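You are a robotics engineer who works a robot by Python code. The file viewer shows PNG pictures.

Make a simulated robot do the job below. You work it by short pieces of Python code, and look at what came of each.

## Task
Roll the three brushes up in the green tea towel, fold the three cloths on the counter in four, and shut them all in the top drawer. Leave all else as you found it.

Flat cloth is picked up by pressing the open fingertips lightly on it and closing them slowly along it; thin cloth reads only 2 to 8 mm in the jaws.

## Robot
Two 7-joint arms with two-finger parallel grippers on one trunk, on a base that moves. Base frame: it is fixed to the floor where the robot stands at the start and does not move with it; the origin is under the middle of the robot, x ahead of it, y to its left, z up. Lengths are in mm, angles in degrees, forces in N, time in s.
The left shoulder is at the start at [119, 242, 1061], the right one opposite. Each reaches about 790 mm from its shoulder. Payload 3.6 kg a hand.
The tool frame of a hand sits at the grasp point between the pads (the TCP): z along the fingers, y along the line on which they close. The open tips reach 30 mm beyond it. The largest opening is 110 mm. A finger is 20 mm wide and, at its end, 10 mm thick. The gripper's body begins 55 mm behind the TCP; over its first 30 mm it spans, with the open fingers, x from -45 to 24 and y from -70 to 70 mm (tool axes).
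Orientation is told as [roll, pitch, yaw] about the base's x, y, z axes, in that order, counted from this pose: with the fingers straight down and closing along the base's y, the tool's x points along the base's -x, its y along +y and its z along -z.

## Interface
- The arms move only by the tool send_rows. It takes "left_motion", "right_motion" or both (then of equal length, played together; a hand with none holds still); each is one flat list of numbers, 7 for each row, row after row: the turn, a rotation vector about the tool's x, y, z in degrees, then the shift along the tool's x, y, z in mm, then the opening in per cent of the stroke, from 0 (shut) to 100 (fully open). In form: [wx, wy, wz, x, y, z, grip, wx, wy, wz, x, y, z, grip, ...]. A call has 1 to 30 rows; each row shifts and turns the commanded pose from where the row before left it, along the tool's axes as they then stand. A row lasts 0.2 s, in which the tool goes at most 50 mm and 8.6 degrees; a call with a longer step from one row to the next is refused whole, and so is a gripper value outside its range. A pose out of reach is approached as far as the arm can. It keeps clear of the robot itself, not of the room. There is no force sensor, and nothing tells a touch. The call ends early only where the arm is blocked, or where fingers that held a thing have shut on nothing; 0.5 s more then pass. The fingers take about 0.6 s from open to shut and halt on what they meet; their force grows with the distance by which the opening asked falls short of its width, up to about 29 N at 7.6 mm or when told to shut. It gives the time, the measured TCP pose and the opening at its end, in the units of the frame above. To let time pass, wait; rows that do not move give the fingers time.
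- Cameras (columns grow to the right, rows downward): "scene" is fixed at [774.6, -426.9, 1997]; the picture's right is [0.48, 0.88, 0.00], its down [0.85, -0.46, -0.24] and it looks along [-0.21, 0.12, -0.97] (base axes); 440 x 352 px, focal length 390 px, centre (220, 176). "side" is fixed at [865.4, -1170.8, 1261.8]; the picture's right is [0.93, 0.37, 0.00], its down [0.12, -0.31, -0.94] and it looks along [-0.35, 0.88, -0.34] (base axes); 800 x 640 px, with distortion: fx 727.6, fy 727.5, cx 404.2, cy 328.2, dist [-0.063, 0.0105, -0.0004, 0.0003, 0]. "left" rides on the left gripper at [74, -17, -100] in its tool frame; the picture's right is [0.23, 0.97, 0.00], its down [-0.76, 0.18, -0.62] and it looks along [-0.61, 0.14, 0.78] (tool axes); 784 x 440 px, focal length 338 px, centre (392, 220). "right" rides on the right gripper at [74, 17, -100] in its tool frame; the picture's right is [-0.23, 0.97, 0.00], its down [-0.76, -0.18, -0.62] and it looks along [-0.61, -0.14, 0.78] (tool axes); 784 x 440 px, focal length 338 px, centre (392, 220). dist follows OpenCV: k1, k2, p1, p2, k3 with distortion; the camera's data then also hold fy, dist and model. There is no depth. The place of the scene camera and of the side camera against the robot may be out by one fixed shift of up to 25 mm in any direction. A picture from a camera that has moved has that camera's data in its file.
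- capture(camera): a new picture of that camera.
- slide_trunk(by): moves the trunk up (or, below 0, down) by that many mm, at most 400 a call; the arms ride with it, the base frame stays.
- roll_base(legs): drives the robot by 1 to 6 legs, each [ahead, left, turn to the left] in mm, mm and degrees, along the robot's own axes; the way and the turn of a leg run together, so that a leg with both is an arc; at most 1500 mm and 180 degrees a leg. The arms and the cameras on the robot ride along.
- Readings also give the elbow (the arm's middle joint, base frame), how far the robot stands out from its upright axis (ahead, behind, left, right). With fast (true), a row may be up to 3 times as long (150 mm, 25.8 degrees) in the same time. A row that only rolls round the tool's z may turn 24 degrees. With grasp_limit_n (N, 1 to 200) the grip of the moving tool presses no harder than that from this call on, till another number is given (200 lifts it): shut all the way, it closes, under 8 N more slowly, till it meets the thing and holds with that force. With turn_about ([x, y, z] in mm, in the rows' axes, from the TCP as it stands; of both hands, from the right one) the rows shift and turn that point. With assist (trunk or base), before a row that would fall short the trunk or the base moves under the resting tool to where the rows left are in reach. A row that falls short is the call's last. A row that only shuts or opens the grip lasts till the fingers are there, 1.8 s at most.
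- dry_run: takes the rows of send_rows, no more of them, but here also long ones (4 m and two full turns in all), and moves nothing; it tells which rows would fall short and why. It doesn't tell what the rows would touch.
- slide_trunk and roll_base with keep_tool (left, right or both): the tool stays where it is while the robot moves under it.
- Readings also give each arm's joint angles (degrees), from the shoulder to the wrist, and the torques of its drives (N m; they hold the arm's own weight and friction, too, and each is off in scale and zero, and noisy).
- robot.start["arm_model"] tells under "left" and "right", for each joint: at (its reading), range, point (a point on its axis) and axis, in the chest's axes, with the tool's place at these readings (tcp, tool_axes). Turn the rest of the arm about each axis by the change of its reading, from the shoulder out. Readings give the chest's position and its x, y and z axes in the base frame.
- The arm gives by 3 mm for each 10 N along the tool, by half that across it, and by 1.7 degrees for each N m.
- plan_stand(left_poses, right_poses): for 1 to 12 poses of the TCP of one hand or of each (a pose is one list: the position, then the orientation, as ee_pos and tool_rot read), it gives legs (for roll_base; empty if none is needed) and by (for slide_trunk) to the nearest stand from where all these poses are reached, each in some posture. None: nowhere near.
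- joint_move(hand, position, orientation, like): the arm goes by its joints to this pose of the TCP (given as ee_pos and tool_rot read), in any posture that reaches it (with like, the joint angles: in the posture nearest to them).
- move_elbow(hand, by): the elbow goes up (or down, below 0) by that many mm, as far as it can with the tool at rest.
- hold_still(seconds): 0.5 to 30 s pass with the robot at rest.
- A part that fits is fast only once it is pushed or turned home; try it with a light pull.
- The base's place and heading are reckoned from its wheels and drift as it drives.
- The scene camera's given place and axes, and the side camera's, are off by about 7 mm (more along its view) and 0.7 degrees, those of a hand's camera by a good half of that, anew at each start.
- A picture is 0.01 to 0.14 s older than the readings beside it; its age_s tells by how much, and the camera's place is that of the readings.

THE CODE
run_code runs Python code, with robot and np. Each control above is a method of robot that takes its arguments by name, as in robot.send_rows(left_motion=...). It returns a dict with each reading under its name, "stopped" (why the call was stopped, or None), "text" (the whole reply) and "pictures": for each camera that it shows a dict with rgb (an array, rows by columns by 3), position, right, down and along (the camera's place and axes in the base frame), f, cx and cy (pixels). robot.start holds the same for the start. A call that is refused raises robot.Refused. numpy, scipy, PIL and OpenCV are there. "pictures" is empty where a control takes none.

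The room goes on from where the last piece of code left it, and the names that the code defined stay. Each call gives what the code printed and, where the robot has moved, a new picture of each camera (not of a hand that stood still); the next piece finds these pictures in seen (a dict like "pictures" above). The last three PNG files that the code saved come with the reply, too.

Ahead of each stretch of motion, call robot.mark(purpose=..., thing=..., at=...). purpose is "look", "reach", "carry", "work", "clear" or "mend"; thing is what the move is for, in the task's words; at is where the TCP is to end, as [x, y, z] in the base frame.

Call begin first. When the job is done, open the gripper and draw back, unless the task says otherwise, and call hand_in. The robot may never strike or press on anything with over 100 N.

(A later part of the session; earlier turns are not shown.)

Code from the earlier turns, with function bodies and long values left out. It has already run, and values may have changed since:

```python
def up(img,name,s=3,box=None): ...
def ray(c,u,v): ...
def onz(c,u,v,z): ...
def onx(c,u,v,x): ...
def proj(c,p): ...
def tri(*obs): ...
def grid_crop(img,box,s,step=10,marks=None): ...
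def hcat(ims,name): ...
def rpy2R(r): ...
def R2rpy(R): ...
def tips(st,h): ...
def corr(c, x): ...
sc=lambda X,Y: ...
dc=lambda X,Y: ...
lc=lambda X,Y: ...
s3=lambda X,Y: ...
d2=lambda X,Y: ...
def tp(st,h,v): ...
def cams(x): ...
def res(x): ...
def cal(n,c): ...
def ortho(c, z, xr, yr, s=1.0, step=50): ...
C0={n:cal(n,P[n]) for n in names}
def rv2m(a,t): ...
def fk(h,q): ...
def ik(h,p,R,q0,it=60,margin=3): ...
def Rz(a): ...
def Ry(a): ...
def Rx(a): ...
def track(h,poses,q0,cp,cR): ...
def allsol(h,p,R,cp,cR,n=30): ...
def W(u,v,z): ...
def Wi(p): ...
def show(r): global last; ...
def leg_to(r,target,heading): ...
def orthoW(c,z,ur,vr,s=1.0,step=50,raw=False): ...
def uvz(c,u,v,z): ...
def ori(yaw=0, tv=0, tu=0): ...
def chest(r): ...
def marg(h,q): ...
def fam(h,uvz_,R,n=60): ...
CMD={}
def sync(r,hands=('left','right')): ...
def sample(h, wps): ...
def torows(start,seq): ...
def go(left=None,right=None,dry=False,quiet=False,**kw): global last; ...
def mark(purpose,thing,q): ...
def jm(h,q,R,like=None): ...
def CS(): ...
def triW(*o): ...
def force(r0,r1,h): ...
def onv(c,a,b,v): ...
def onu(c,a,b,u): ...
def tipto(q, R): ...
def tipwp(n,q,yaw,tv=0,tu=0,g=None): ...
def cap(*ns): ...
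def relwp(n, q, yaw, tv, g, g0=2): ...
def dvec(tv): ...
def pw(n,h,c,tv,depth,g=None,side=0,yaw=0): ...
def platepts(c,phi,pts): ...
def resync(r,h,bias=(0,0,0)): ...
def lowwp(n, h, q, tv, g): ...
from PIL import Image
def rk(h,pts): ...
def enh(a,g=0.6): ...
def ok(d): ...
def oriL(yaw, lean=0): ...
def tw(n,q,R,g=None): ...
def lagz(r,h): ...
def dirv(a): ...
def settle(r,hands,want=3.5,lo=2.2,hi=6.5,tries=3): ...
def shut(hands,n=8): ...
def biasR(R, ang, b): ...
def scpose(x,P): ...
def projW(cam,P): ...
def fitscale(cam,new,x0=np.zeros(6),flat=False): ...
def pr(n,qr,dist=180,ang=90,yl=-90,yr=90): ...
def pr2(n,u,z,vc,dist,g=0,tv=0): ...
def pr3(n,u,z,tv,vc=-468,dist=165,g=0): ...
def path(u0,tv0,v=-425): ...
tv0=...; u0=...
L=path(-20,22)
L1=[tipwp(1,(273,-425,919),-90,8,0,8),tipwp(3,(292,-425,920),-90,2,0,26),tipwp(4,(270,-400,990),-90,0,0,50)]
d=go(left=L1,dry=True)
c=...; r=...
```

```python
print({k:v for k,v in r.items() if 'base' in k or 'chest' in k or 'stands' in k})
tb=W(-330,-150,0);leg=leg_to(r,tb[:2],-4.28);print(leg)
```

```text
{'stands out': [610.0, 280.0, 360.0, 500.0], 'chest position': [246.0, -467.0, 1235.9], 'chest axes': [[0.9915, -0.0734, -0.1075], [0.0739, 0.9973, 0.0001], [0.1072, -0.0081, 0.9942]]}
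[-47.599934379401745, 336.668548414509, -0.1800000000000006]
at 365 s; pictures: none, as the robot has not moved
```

```python
mark('reach','the grey cloth',(220,-70,1020))
r=robot.roll_base(legs=[leg]);show(r);print(r['robot x, y, heading'],Wi(np.r_[r['robot x, y, heading'][:2],0]))
resync(r,'left',(-1,0,0));resync(r,'right',(-1,0,0.5))
c=cap('scene','side','left','right')
hcat([orthoW(c['left'],912,(-10,260),(-240,20),3.2,25),orthoW(c['right'],912,(-10,260),(-340,-80),3.2,25)],'a.png')
hcat([orthoW(C0['scene'],912,(-10,260),(-240,240),3.2,25)],'b.png')
```

```text
t 367.3 stopped None
left uvz [ 221.2  -60.4 1019.7] rot [  0.   -0.1 -94.3] grip 49.7 q [  74.5   12.2  -57.5   73.5  113.3 -138.6   13.3] tq [16.12, -0.73, 5.76, 2.01, 0.0, 0.06, -0.15]
right uvz [ 141.1 -349.7 1081.2] rot [ 0.   0.1 85.6] grip 31.3 q [  83.5   41.4  -66.4  104.2  135.5 -136.2   21.2] tq [13.88, 1.34, 6.91, 0.59, 0.02, -0.01, 0.02]
[185.8, -121.8, -4.0] [-328.5 -146.7    0. ]
at 367 s; pictures: scene, right, left, side, a.png, b.png
```

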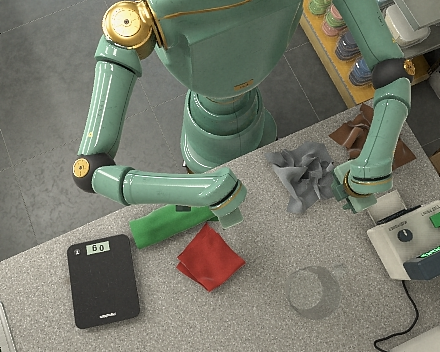

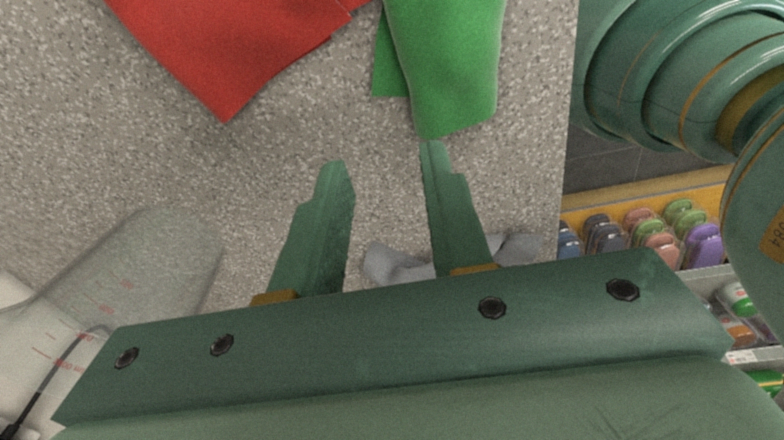

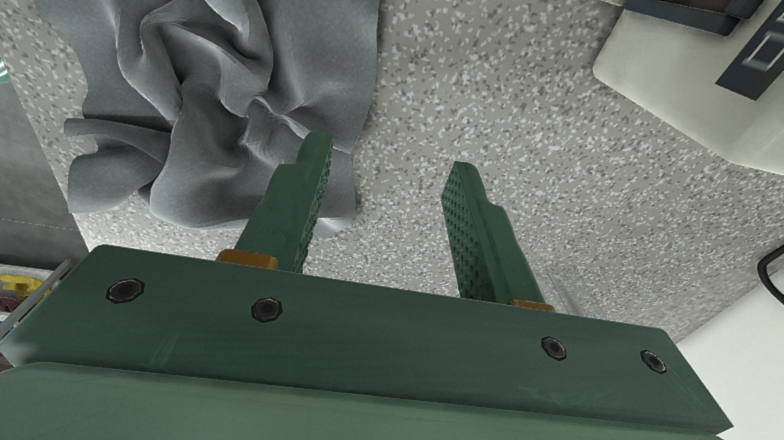

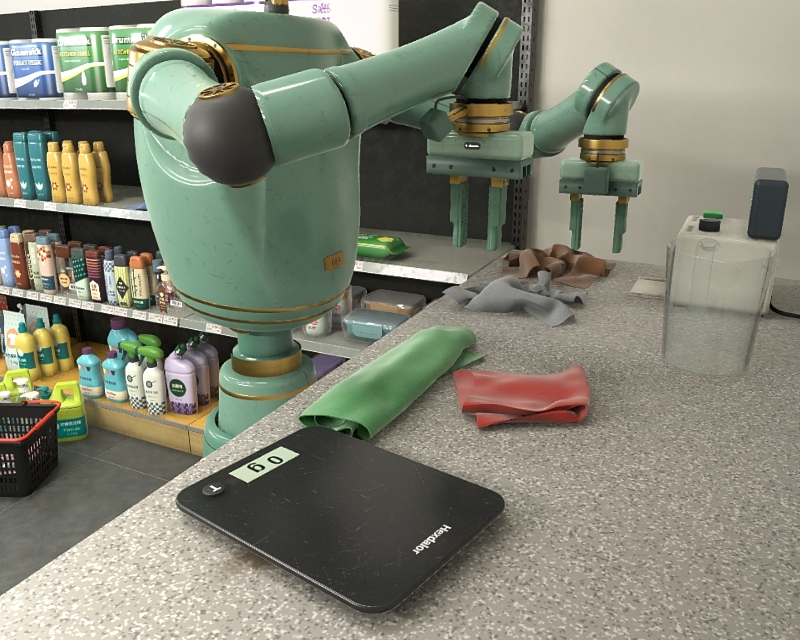

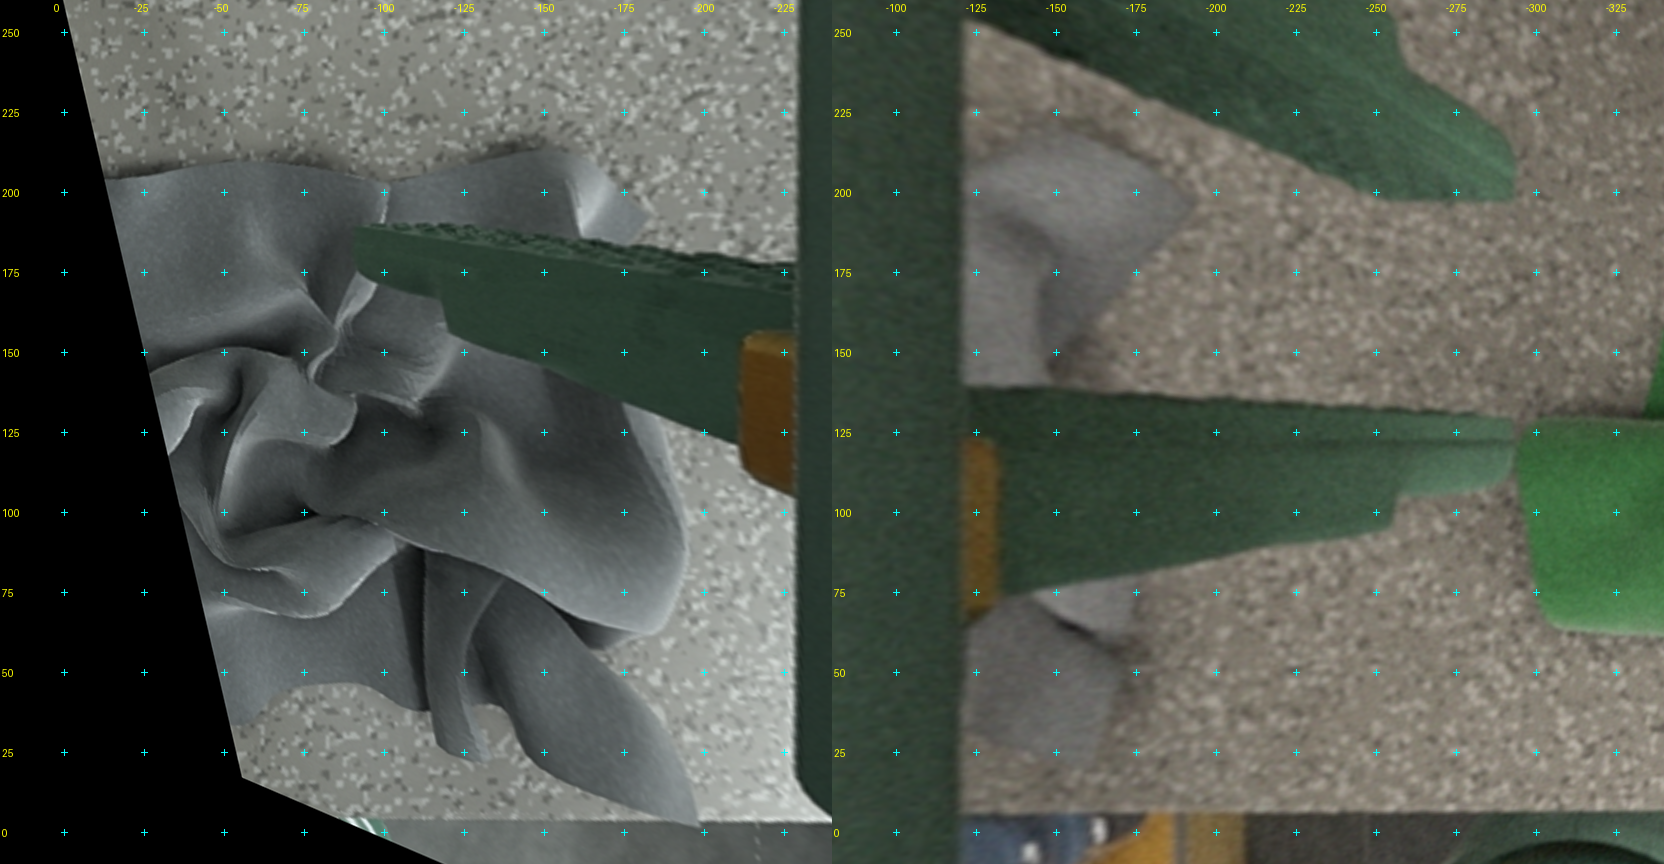

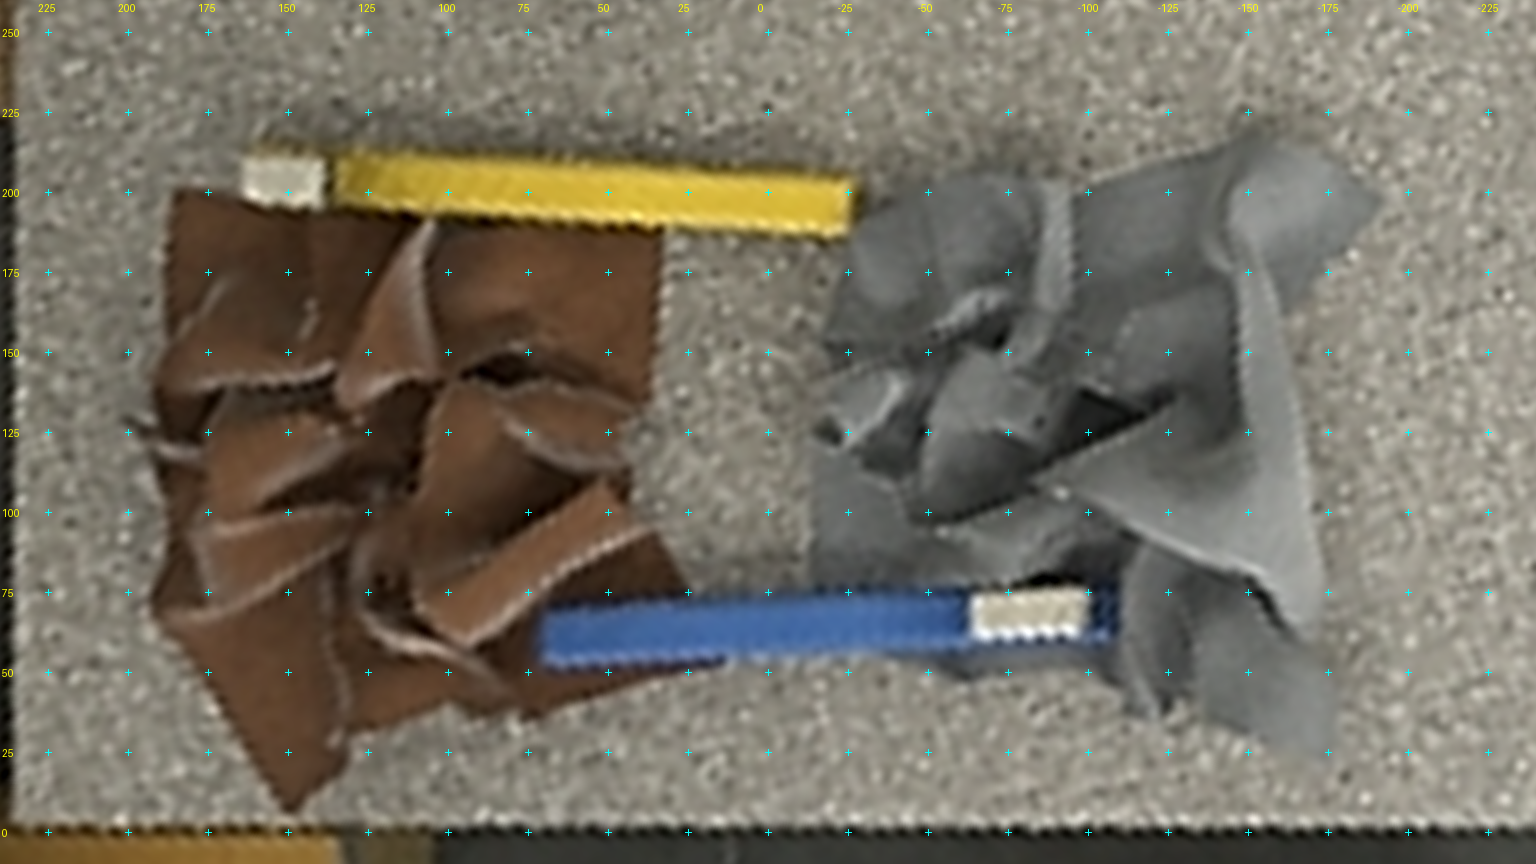

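```python
L=[tw(6,(184,-30,970),oriL(-90,-8),44)]
R_=[tw(8,(188,-168,975),oriL(64,-8),44)]
d=go(left=L,right=R_,dry=True)
if ok(d):
    mark('reach','the grey cloth',L[-1][1])
    r=go(left=L,right=R_)
    c=cap('scene','side','left','right')
    hcat([orthoW(c['left'],909,(90,250),(-120,30),5,25),orthoW(c['right'],909,(90,250),(-230,-80),5,25)],'a.png')
```

```text
left rows 8 max turn 1.3 max step 12.1
right rows 8 max turn 3.4 max step 33.0
every row is in reach
t 369.8 stopped None
left uvz [182.9 -27.4 999.7] rot [  0.   -7.6 -94.1] grip 43.7 q [  65.3   23.6  -52.7   90.3  113.5 -132.8   12.1] tq [13.95, 0.68, 5.97, 2.69, 0.06, 0.14, -0.17]
right uvz [ 185.2 -173.8 1004.9] rot [ 0.1 -8.2 59.9] grip 44.3 q [  75.7   13.9  -68.2   83.9  107.5 -117.2   38.6] tq [15.91, -0.64, 6.27, 3.48, 0.07, 0.13, 0.02]
left lag [-1.1 -1.6 -0. ] 0.4
right lag [-1.  -2.   0.2] 0.3
at 370 s; pictures: scene, right, left, side, a.png
```

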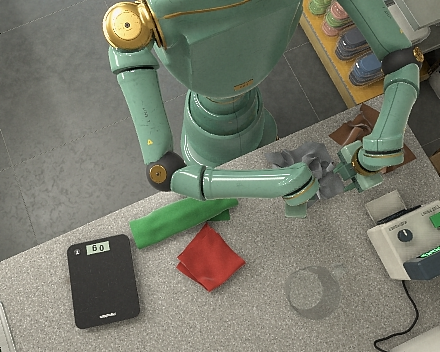

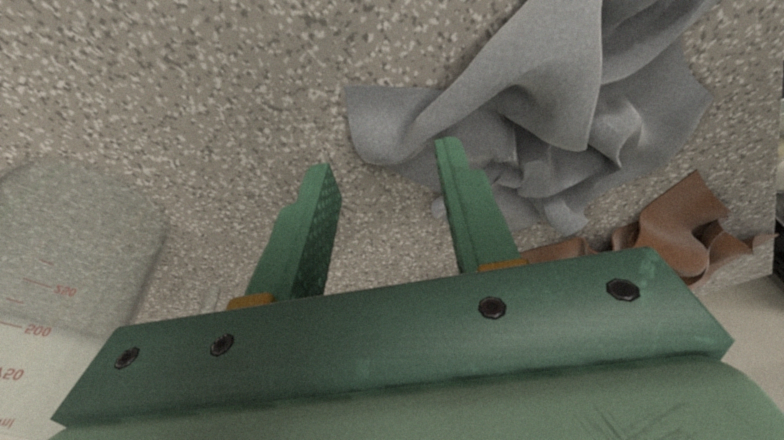

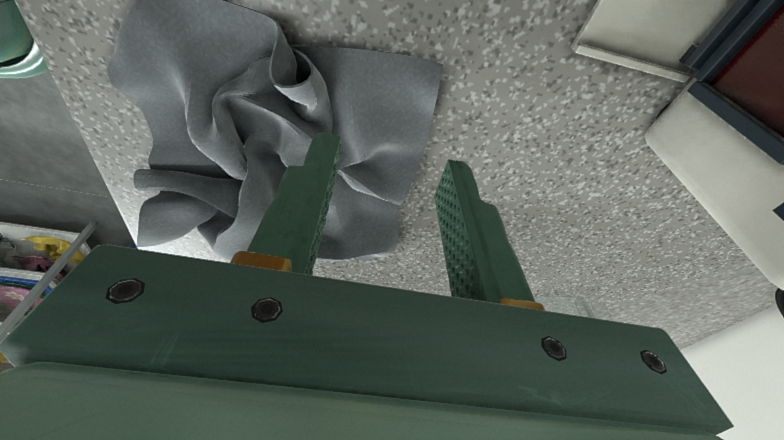

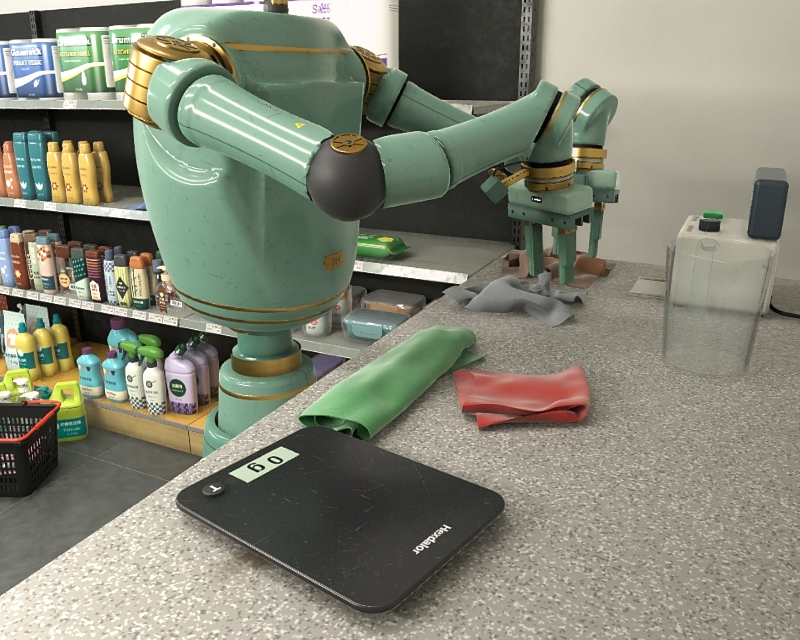

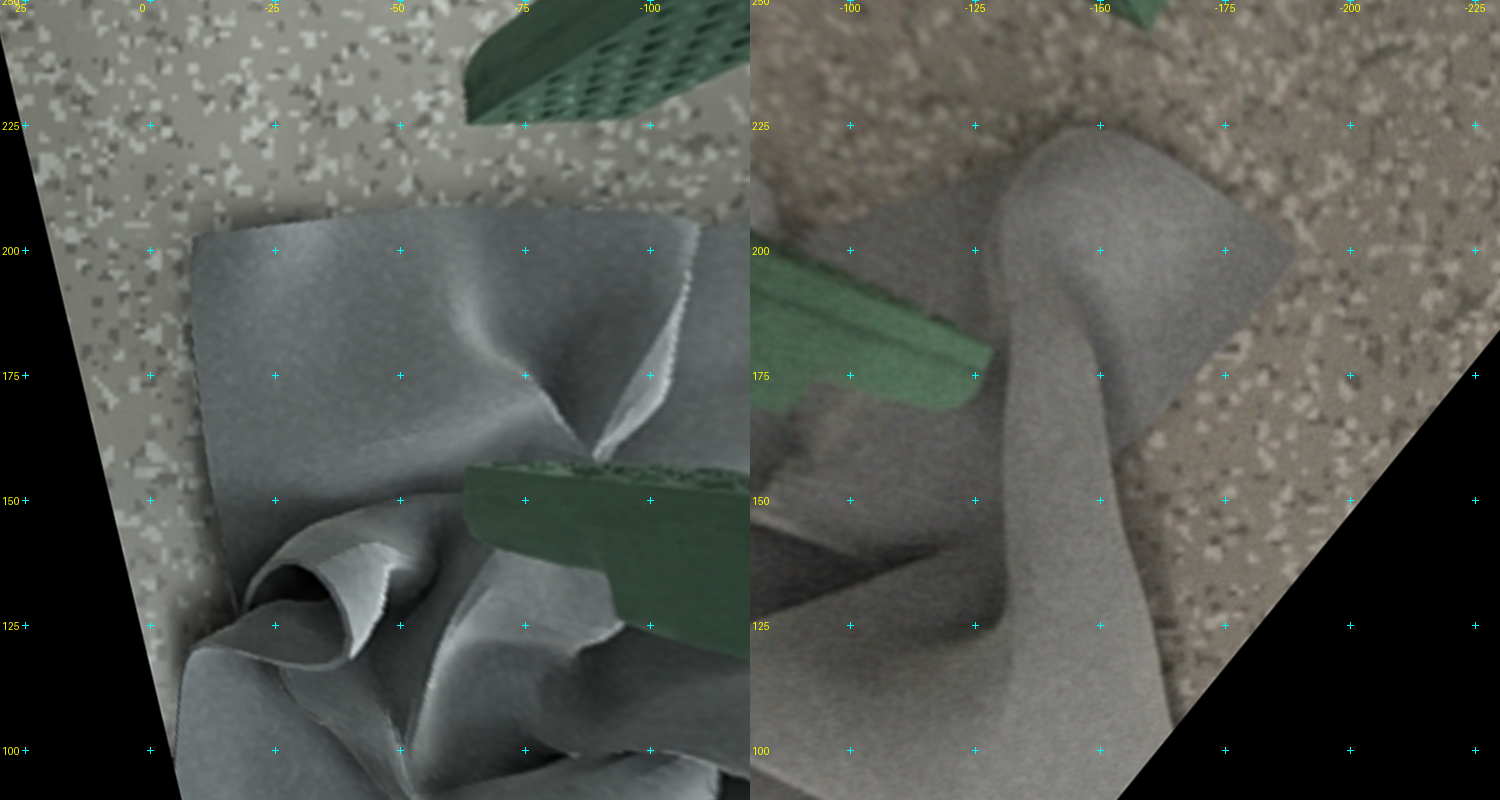

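```python
RL=biasR(oriL(-83,-10),7,0.5);RR=oriL(93,0)
L=[tw(3,(180,-38,930),RL,44),tw(3,(180,-38,903.5),RL,44)]
R_=[tw(4,(195,-165,935),RR,38),tw(2,(195,-164,906.5),RR,38)]
d=go(left=L,right=R_,dry=True)
if ok(d):
    mark('reach','the grey cloth',L[-1][1])
    r=go(left=L,right=R_);r=settle(r,['left','right'],want=4.2,lo=2.8,hi=8)
    c1=cap('left','right')
    r=shut(['left','right'],8)
    c=cap('scene','side','left','right')
    hcat([Image.fromarray(c1['left']['rgb']),Image.fromarray(c1['right']['rgb'])],'b.png')
```

```text
left rows 6 max turn 2.4 max step 16.3
right rows 6 max turn 7.5 max step 16.4
every row is in reach
t 371.5 stopped None
left uvz [178.4 -33.8 937.2] rot [ -0.5  -9.9 -87.3] grip 43.5 q [  55.4   21.6  -48.9   88.8   99.7 -124.3    8.5] tq [9.81, 0.84, 2.31, 1.38, -0.08, -0.21, -0.12]
right uvz [ 194.1 -165.8  941.9] rot [-0.1 -0.3 88.9] grip 38.1 q [  70.6    5.6  -68.1   69.5  100.3 -120.     4.6] tq [11.32, -0.33, 2.75, 2.33, 0.1, 0.03, 0.09]
left lag [-1.2 -1.   4.2] 0.1
right lag [-0.9 -1.8  5.4] 0.4
t 378.6 stopped None
left uvz [178.1 -34.1 937.2] rot [ -0.6 -10.  -87.3] grip 8.1 q [  55.5   21.6  -49.    88.7   99.9 -124.3    8.6] tq [10.23, 0.66, 3.26, 1.52, -0.18, -0.01, -0.18]
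right uvz [ 193.1 -165.6  942.3] rot [-0.5 -0.3 89. ] grip 4.6 q [  70.5    5.7  -68.2   70.2  100.  -119.9    4.8] tq [10.45, -0.84, 2.44, 2.12, 0.21, 0.22, 0.06]
left lag [-1.5 -1.3  4.2] 0.2
right lag [-1.9 -1.6  5.8] 0.6
at 379 s; pictures: scene, right, left, side, b.png
```

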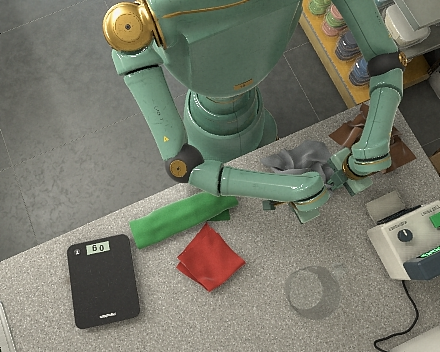

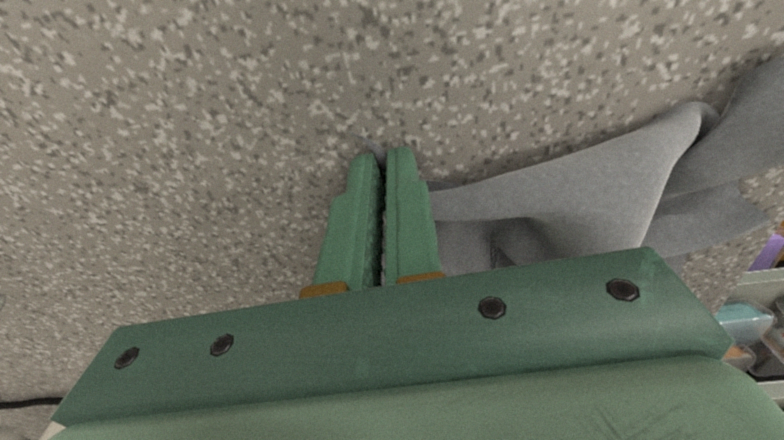

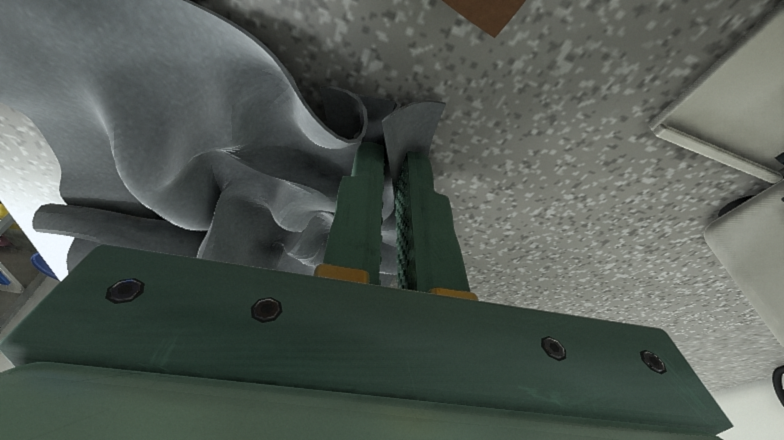

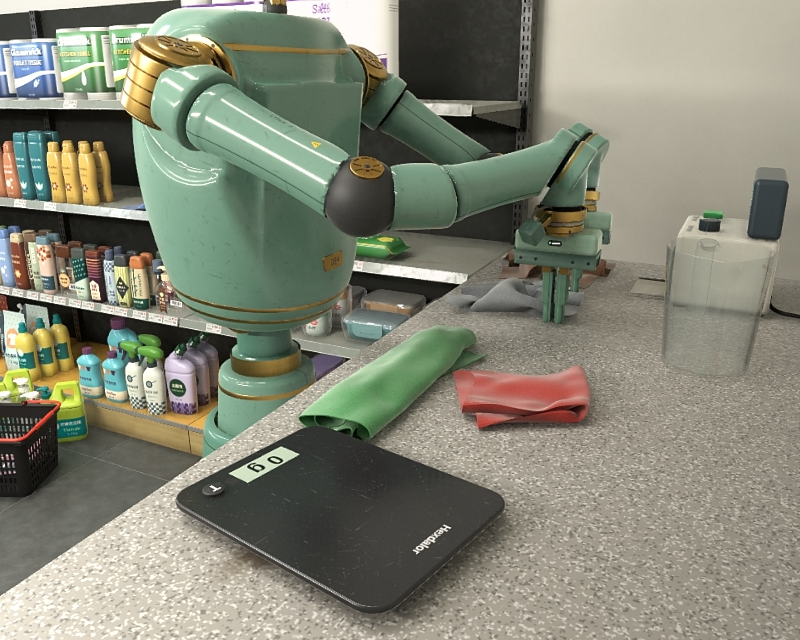

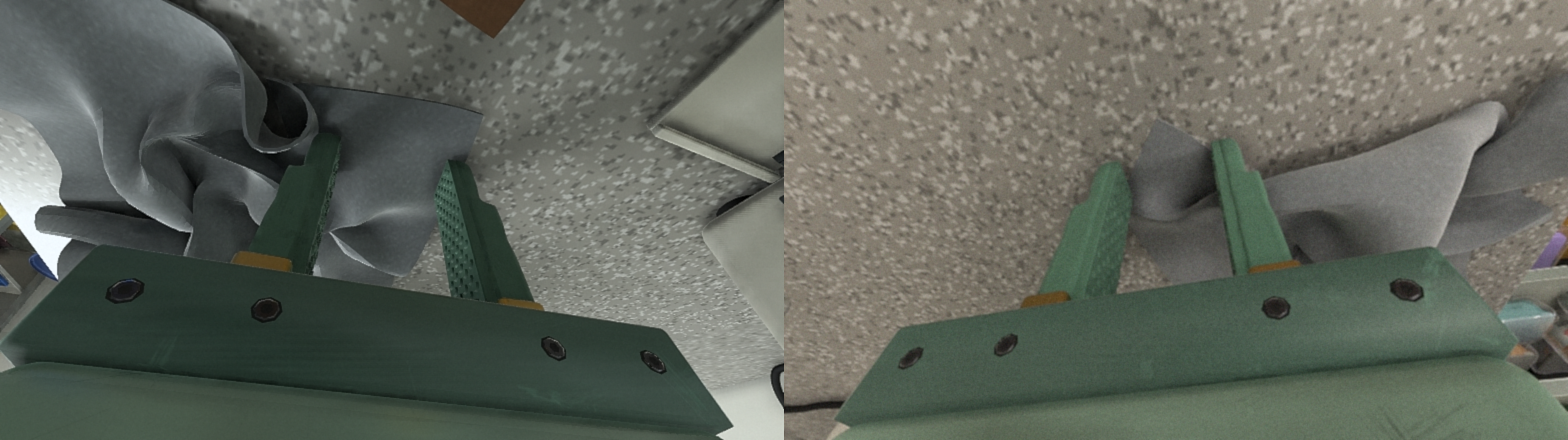

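```python
L=[tw(4,(165,-42,985),oriL(-86,-5),0),tw(5,(100,-52,1100),oriL(-90,0),0),tipwp(4,(20,-58,1160),-90,8,0,0)]
R_=[tw(4,(175,-190,988),oriL(95,0),0),tw(5,(105,-228,1103),oriL(105,0),0),tipwp(4,(24,-243,1163),110,8,0,0)]
d=go(left=L,right=R_,dry=True)
if ok(d):
    mark('work','fold the grey cloth',L[-1][1])
    r=go(left=L,right=R_)
    c=cap('scene','side','left','right')
    hcat([grid_crop(enh(c['side']['rgb'],.8),(360,110,540,350),3.5,20),grid_crop(enh(c['scene']['rgb'],.8),(230,80,380,220),5,20)],'a.png')
```

```text
left rows 13 max turn 2.0 max step 29.5
right rows 13 max turn 2.4 max step 30.0
every row is in reach
STOPPED stopped in row 3 (right hand): the held thing left the tool; the commanded pose is now the measured one t: 379.6
left_ee_pos: [690.5, -50.2, 984.5]
left_tool_rot: [-0.1, -6.6, -89.2]
left_grip_width: 2.4
left_joint angles: [63.6, 23.4, -54.7, 93.2, 111.0, -131.4, 19.0]
left_joint torques: [13.78, -0.18, 6.02, 2.55, 0.2, 0.08, -0.24]
left_elbow: [527.1, 196.0, 1089.9]
right_ee_pos: [692.1, -195.9, 988.6]
right_tool_rot: [0.0, 0.0, 89.8]
right_grip_width: 0.0
right_joint angles: [75.4, 10.8, -69.3, 79.0, 111.2, -126.6, 12.8]
right_joint torques: [16.18, -0.98, 5.67, 3.07, 0.12, -0.05, 0.03]
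right_elbow: [517.3, -422.1, 1133.1]
left joints allow a turn about the tool's z of: [200.0, -160.0]
right joints allow a turn about the tool's z of: [200.0, -200.0]
trunk travel left (down, up): [-349.0, 414.0]
robot x, y, heading: [190.3, -126.9, -4.4]
stands out: [570.0, 290.0, 420.0, 350.0]
chest position: [224.2, -126.3, 1236.1]
chest axes: [[0.9914, -0.0753, -0.1073], [0.0758, 0.9971, 0.0], [0.107, -0.0081, 0.9942]]
stopped in row 3 (right hand): the held thing left the tool; the commanded pose is now the measured one
t 379.6 stopped stopped in row 3 (right hand): the held thing left the tool; the commanded pose is now the measured one
left uvz [169.5 -37.7 984.5] rot [ -0.1  -6.6 -89.2] grip 2.4 q [  63.6   23.4  -54.7   93.2  111.  -131.4   19. ] tq [13.78, -0.18, 6.02, 2.55, 0.2, 0.08, -0.24]
right uvz [ 182.  -182.8  988.6] rot [ 0.   0.  89.8] grip 0.0 q [  75.4   10.8  -69.3   79.   111.2 -126.6   12.8] tq [16.18, -0.98, 5.67, 3.07, 0.12, -0.05, 0.03]
left lag [0. 0. 0.] 0.0
right lag [0. 0. 0.] 0.0
at 380 s; pictures: scene, right, left, side, a.png
```

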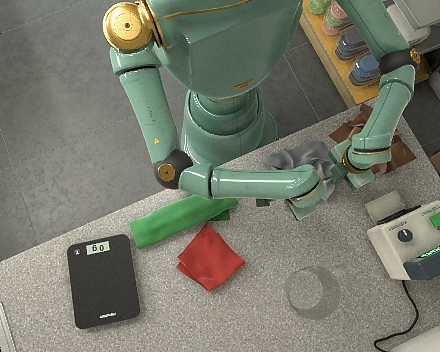

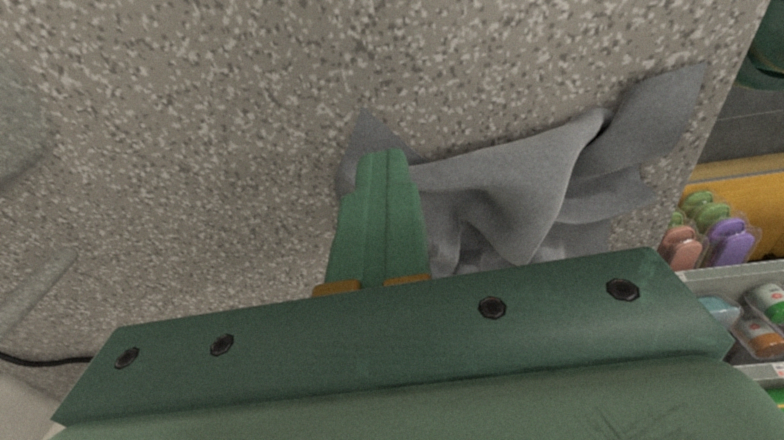

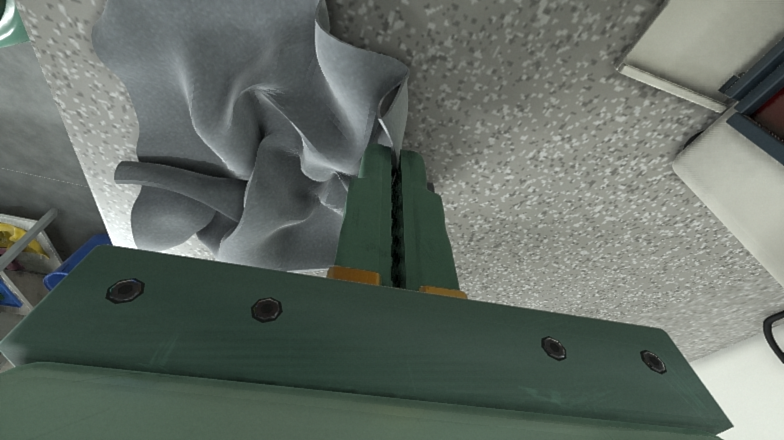

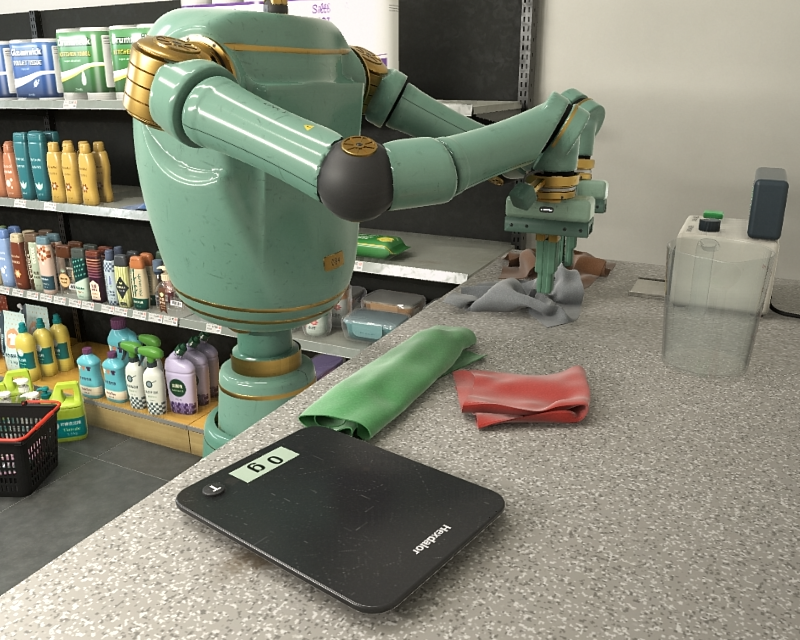

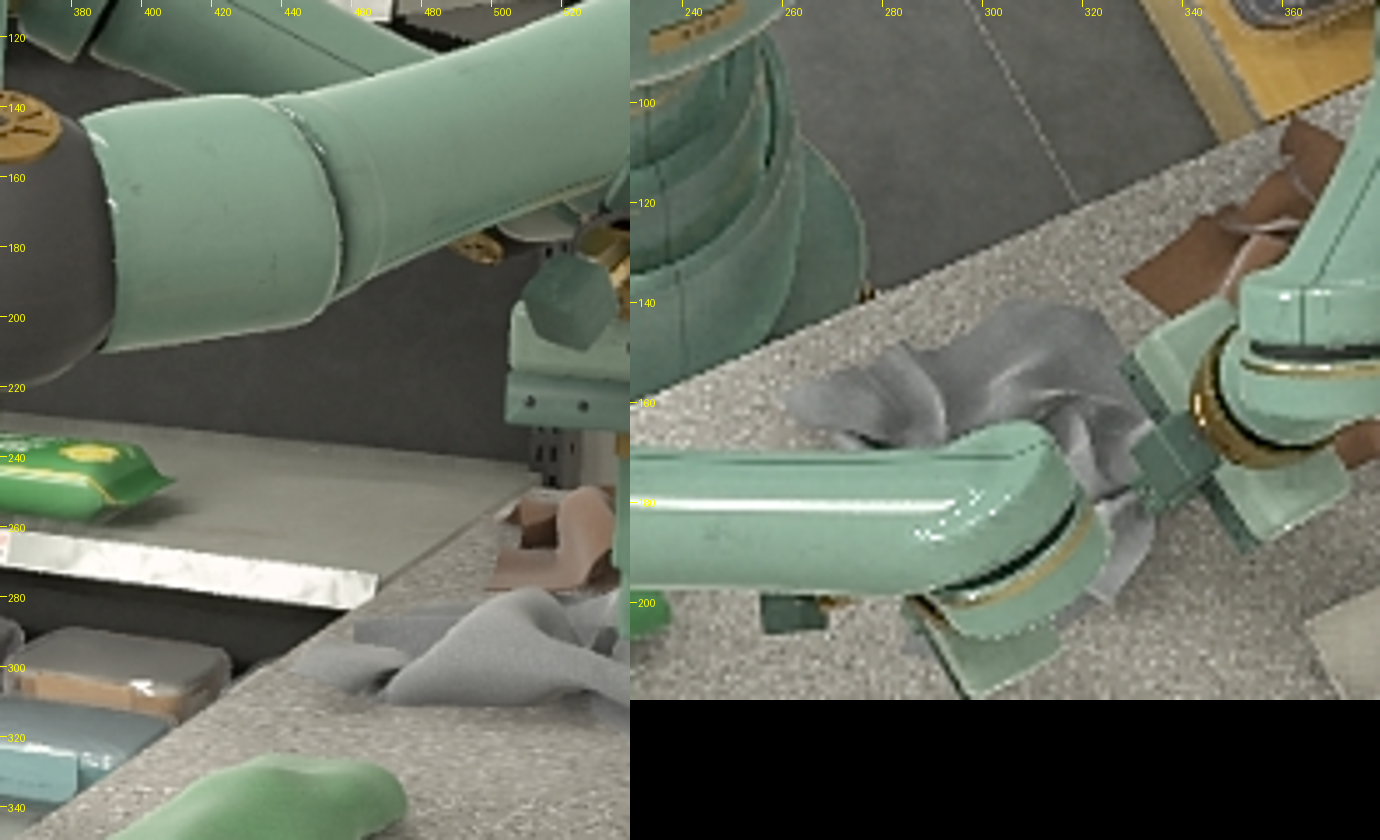

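```python
print(uvz(c['right'],362,111,908))
CMD['left']=(CMD['left'][0],CMD['left'][1],0)
tip=uvz(c['right'],362,111,908);u0,v0=tip[0]-2,tip[1]+19
RR=oriL(92,0)
R_=[tw(3,(u0,v0,915),RR,0),tw(1,(u0,v0,908),RR,0),tw(5,(u0+5,-232,908),RR,0),tw(3,(u0-5,-232,950),RR,42)]
d=go(right=R_,dry=True)
if ok(d):
    mark('mend','the grey cloth',R_[-2][1])
    r=go(right=R_)
    c=cap('scene','side','left','right')
    orthoW(c['right'],908,(100,260),(-300,-120),5,25).save('a.png')
```

```text
[ 194.9 -192.9  908. ]
right rows 12 max turn 0.7 max step 18.9
every row is in reach
t 382.4 stopped None
left uvz [169.6 -37.3 984.6] rot [ -0.1  -6.6 -89.1] grip 2.4 q [  63.6   23.5  -54.6   93.2  111.1 -131.4   19. ] tq [14.08, 0.22, 5.97, 2.35, 0.02, 0.06, -0.18]
right uvz [ 187.5 -232.2  979.6] rot [ 0.  -0.2 87.6] grip 41.6 q [  73.9   18.3  -68.7   83.   110.8 -124.8   10.4] tq [15.93, -0.09, 6.06, 2.78, 0.12, -0.09, 0.02]
right lag [-0.4 -0.2 -0.4] 0.2
at 382 s; pictures: scene, right, side, a.png
```

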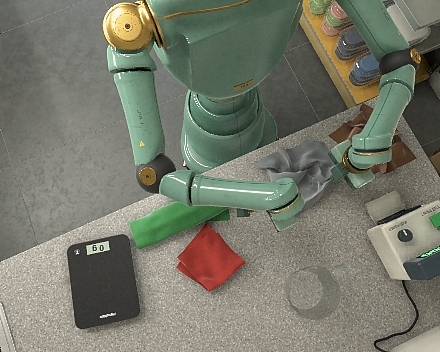

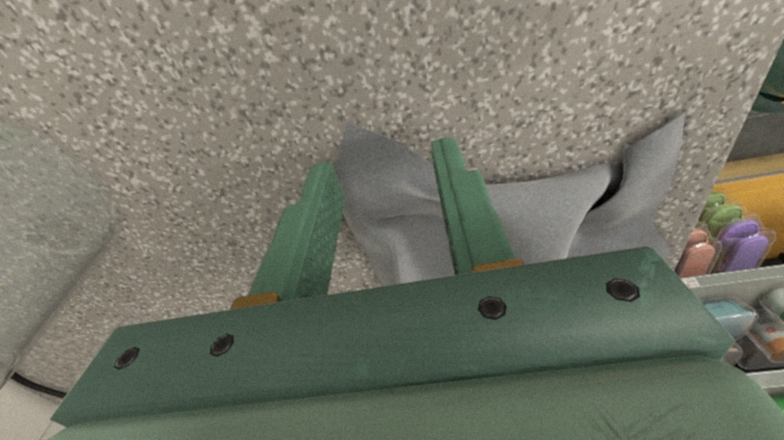

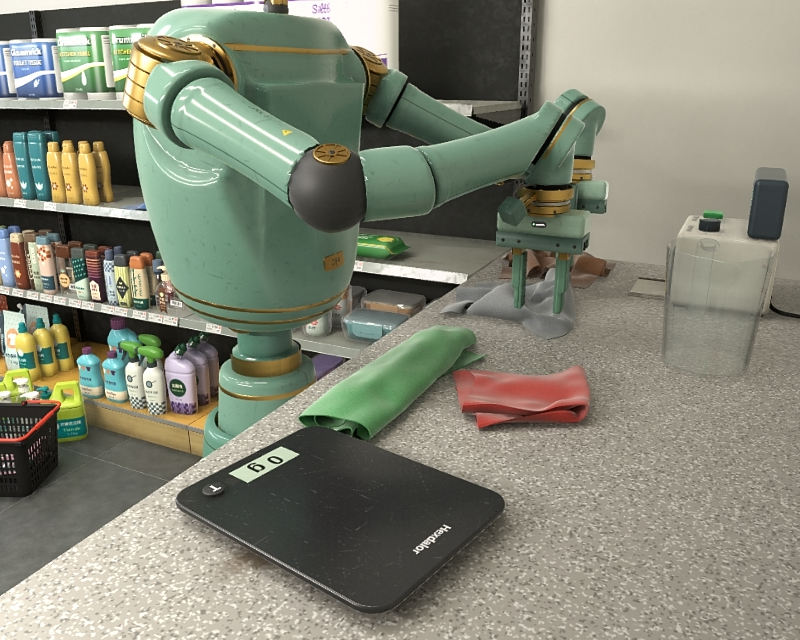

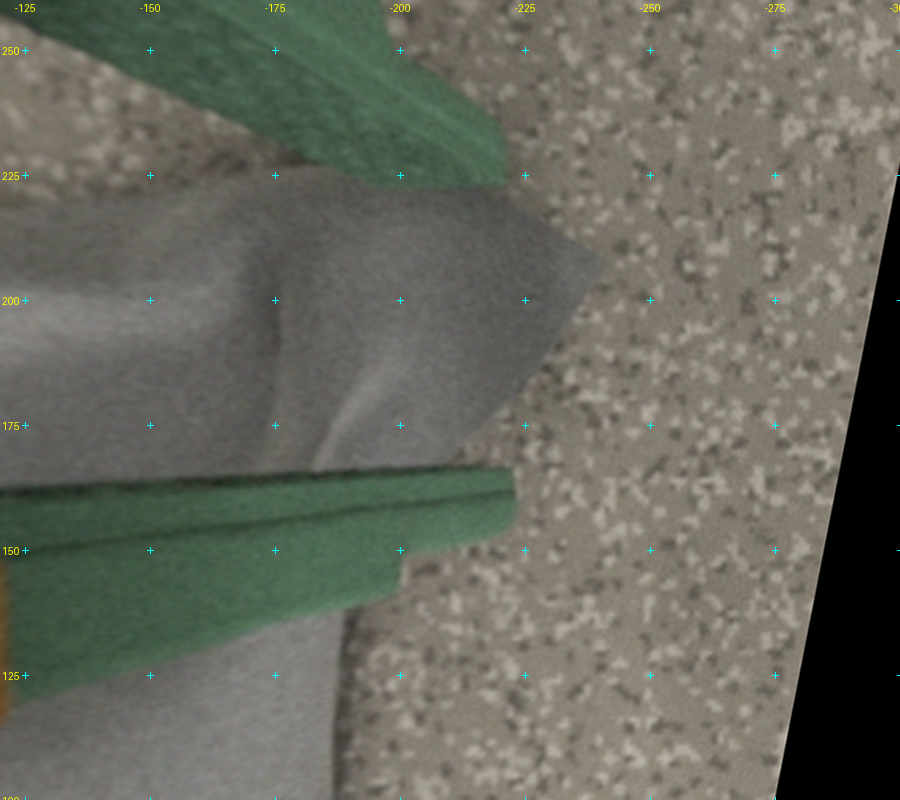

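```python
RR=oriL(57,0)
R_=[tw(4,(198.5,-206,928),RR,44),tw(2,(199,-205.5,906.5),RR,44)]
mark('reach','the grey cloth',R_[-1][1])
r=go(right=R_);r=settle(r,['right'],want=4.2,lo=2.8,hi=8)
c1=cap('right')
r=go(right=[(8,None,None,0)])
c=cap('right')
hcat([Image.fromarray(c1['right']['rgb']),Image.fromarray(c['right']['rgb'])],'b.png')
if r['right_grip_width']>1.5:
    L=[tw(4,(160,-42,1005),oriL(-86,-3),0),tw(4,(100,-50,1100),oriL(-90,0),0),tipwp(4,(20,-56,1160),-90,8,0,0)]
    R_=[tw(4,(178,-212,995),oriL(66,0),0),tw(4,(105,-232,1103),oriL(80,0),0),tipwp(4,(24,-244,1163),90,8,0,0)]
    d=go(left=L,right=R_,dry=True)
    if ok(d):
        mark('work','fold the grey cloth',L[-1][1])
        r=go(left=L,right=R_)
        c=cap('scene','side','left','right')
        hcat([grid_crop(enh(c['side']['rgb'],.8),(360,110,540,350),3.5,20),grid_crop(enh(c['scene']['rgb'],.8),(200,80,350,220),5,20)],'a.png')
```

```text
right rows 6 max turn 8.8 max step 12.1
Traceback (most recent call last):
  File "code124", line 4, in <module>
    r=go(right=R_);r=settle(r,['right'],want=4.2,lo=2.8,hi=8)
  File "code12", line 35, in go
    if not dry: assert ms<=50 and all((np.linalg.norm(w[:3])<=8.6) for w in a)
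                       ^^^^^^^^^^^^^^^^^^^^^^^^^^^^^^^^^^^^^^^^^^^^^^^^^^^^^^^
AssertionError
at 382 s; pictures: none, as the robot has not moved
```

```python
R_=[tw(5,(198.5,-206,928),RR,44),tw(2,(199,-205.5,906.5),RR,44)]
mark('reach','the grey cloth',R_[-1][1])
r=go(right=R_);r=settle(r,['right'],want=4.2,lo=2.8,hi=8)
c1=cap('right')
r=go(right=[(8,None,None,0)])
c=cap('right')
hcat([Image.fromarray(c1['right']['rgb']),Image.fromarray(c['right']['rgb'])],'b.png')
if r['right_grip_width']>1.5:
    L=[tw(4,(160,-42,1005),oriL(-86,-3),0),tw(4,(100,-50,1100),oriL(-90,0),0),tipwp(4,(20,-56,1160),-90,8,0,0)]
    R_=[tw(4,(178,-212,995),oriL(66,0),0),tw(4,(105,-232,1103),oriL(80,0),0),tipwp(4,(24,-244,1163),90,8,0,0)]
    d=go(left=L,right=R_,dry=True)
    if ok(d):
        mark('work','fold the grey cloth',L[-1][1])
        r=go(left=L,right=R_)
        c=cap('scene','side','left','right')
        hcat([grid_crop(enh(c['side']['rgb'],.8),(360,110,540,350),3.5,20),grid_crop(enh(c['scene']['rgb'],.8),(200,80,350,220),5,20)],'a.png')
```

```text
t 384.1 stopped None
left uvz [168.3 -37.6 985.4] rot [  0.   -6.6 -89.2] grip 2.4 q [  63.6   23.5  -54.6   93.2  111.1 -131.4   19. ] tq [13.33, 0.04, 6.11, 2.35, -0.04, 0.11, -0.19]
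right uvz [ 199.  -205.5  941.9] rot [ 0.4 -0.2 52.9] grip 44.6 q [  72.8   12.5  -71.9   73.5  103.8 -116.3   37.8] tq [10.26, -0.12, 2.66, 1.21, -0.25, 0.07, 0.05]
right lag [-0.  -0.   5.4] 0.5
t 391.3 stopped None
left uvz [168.5 -37.4 985.3] rot [ -0.1  -6.6 -89.1] grip 2.4 q [  63.7   23.5  -54.6   93.2  111.2 -131.4   19. ] tq [13.9, 0.34, 5.82, 2.34, 0.09, 0.08, -0.15]
right uvz [ 198.7 -204.4  942.2] rot [ 0.2 -0.3 52.6] grip 7.8 q [  72.9   12.6  -72.1   73.9  103.8 -116.3   38.5] tq [11.21, 0.68, 2.65, 0.64, -0.69, -0.14, 0.01]
right lag [-0.3  1.1  5.7] 0.4
left rows 12 max turn 2.0 max step 31.0
right rows 12 max turn 3.5 max step 35.1
every row is in reach
t 394.4 stopped None
left uvz [  24.3  -56.5 1189.3] rot [ -8.2   0.2 -94.1] grip 2.4 q [ 108.7   29.   -76.6  112.5  163.8 -130.7   46.6] tq [11.91, -0.38, 6.31, -2.39, 0.09, 0.11, -0.2]
right uvz [  28.2 -244.3 1192.8] rot [ 7.8 -0.1 85.5] grip 2.7 q [ 109.7   29.6  -77.2  111.9  163.8 -130.2   44.9] tq [11.93, 0.31, 6.26, -2.46, 0.19, 0.15, -0.02]
left lag [ 0.1 -0.5 -0.4] 0.3
right lag [ 0.  -0.3  0.1] 0.3
at 397 s; pictures: scene, right, left, side, b.png, a.png
```

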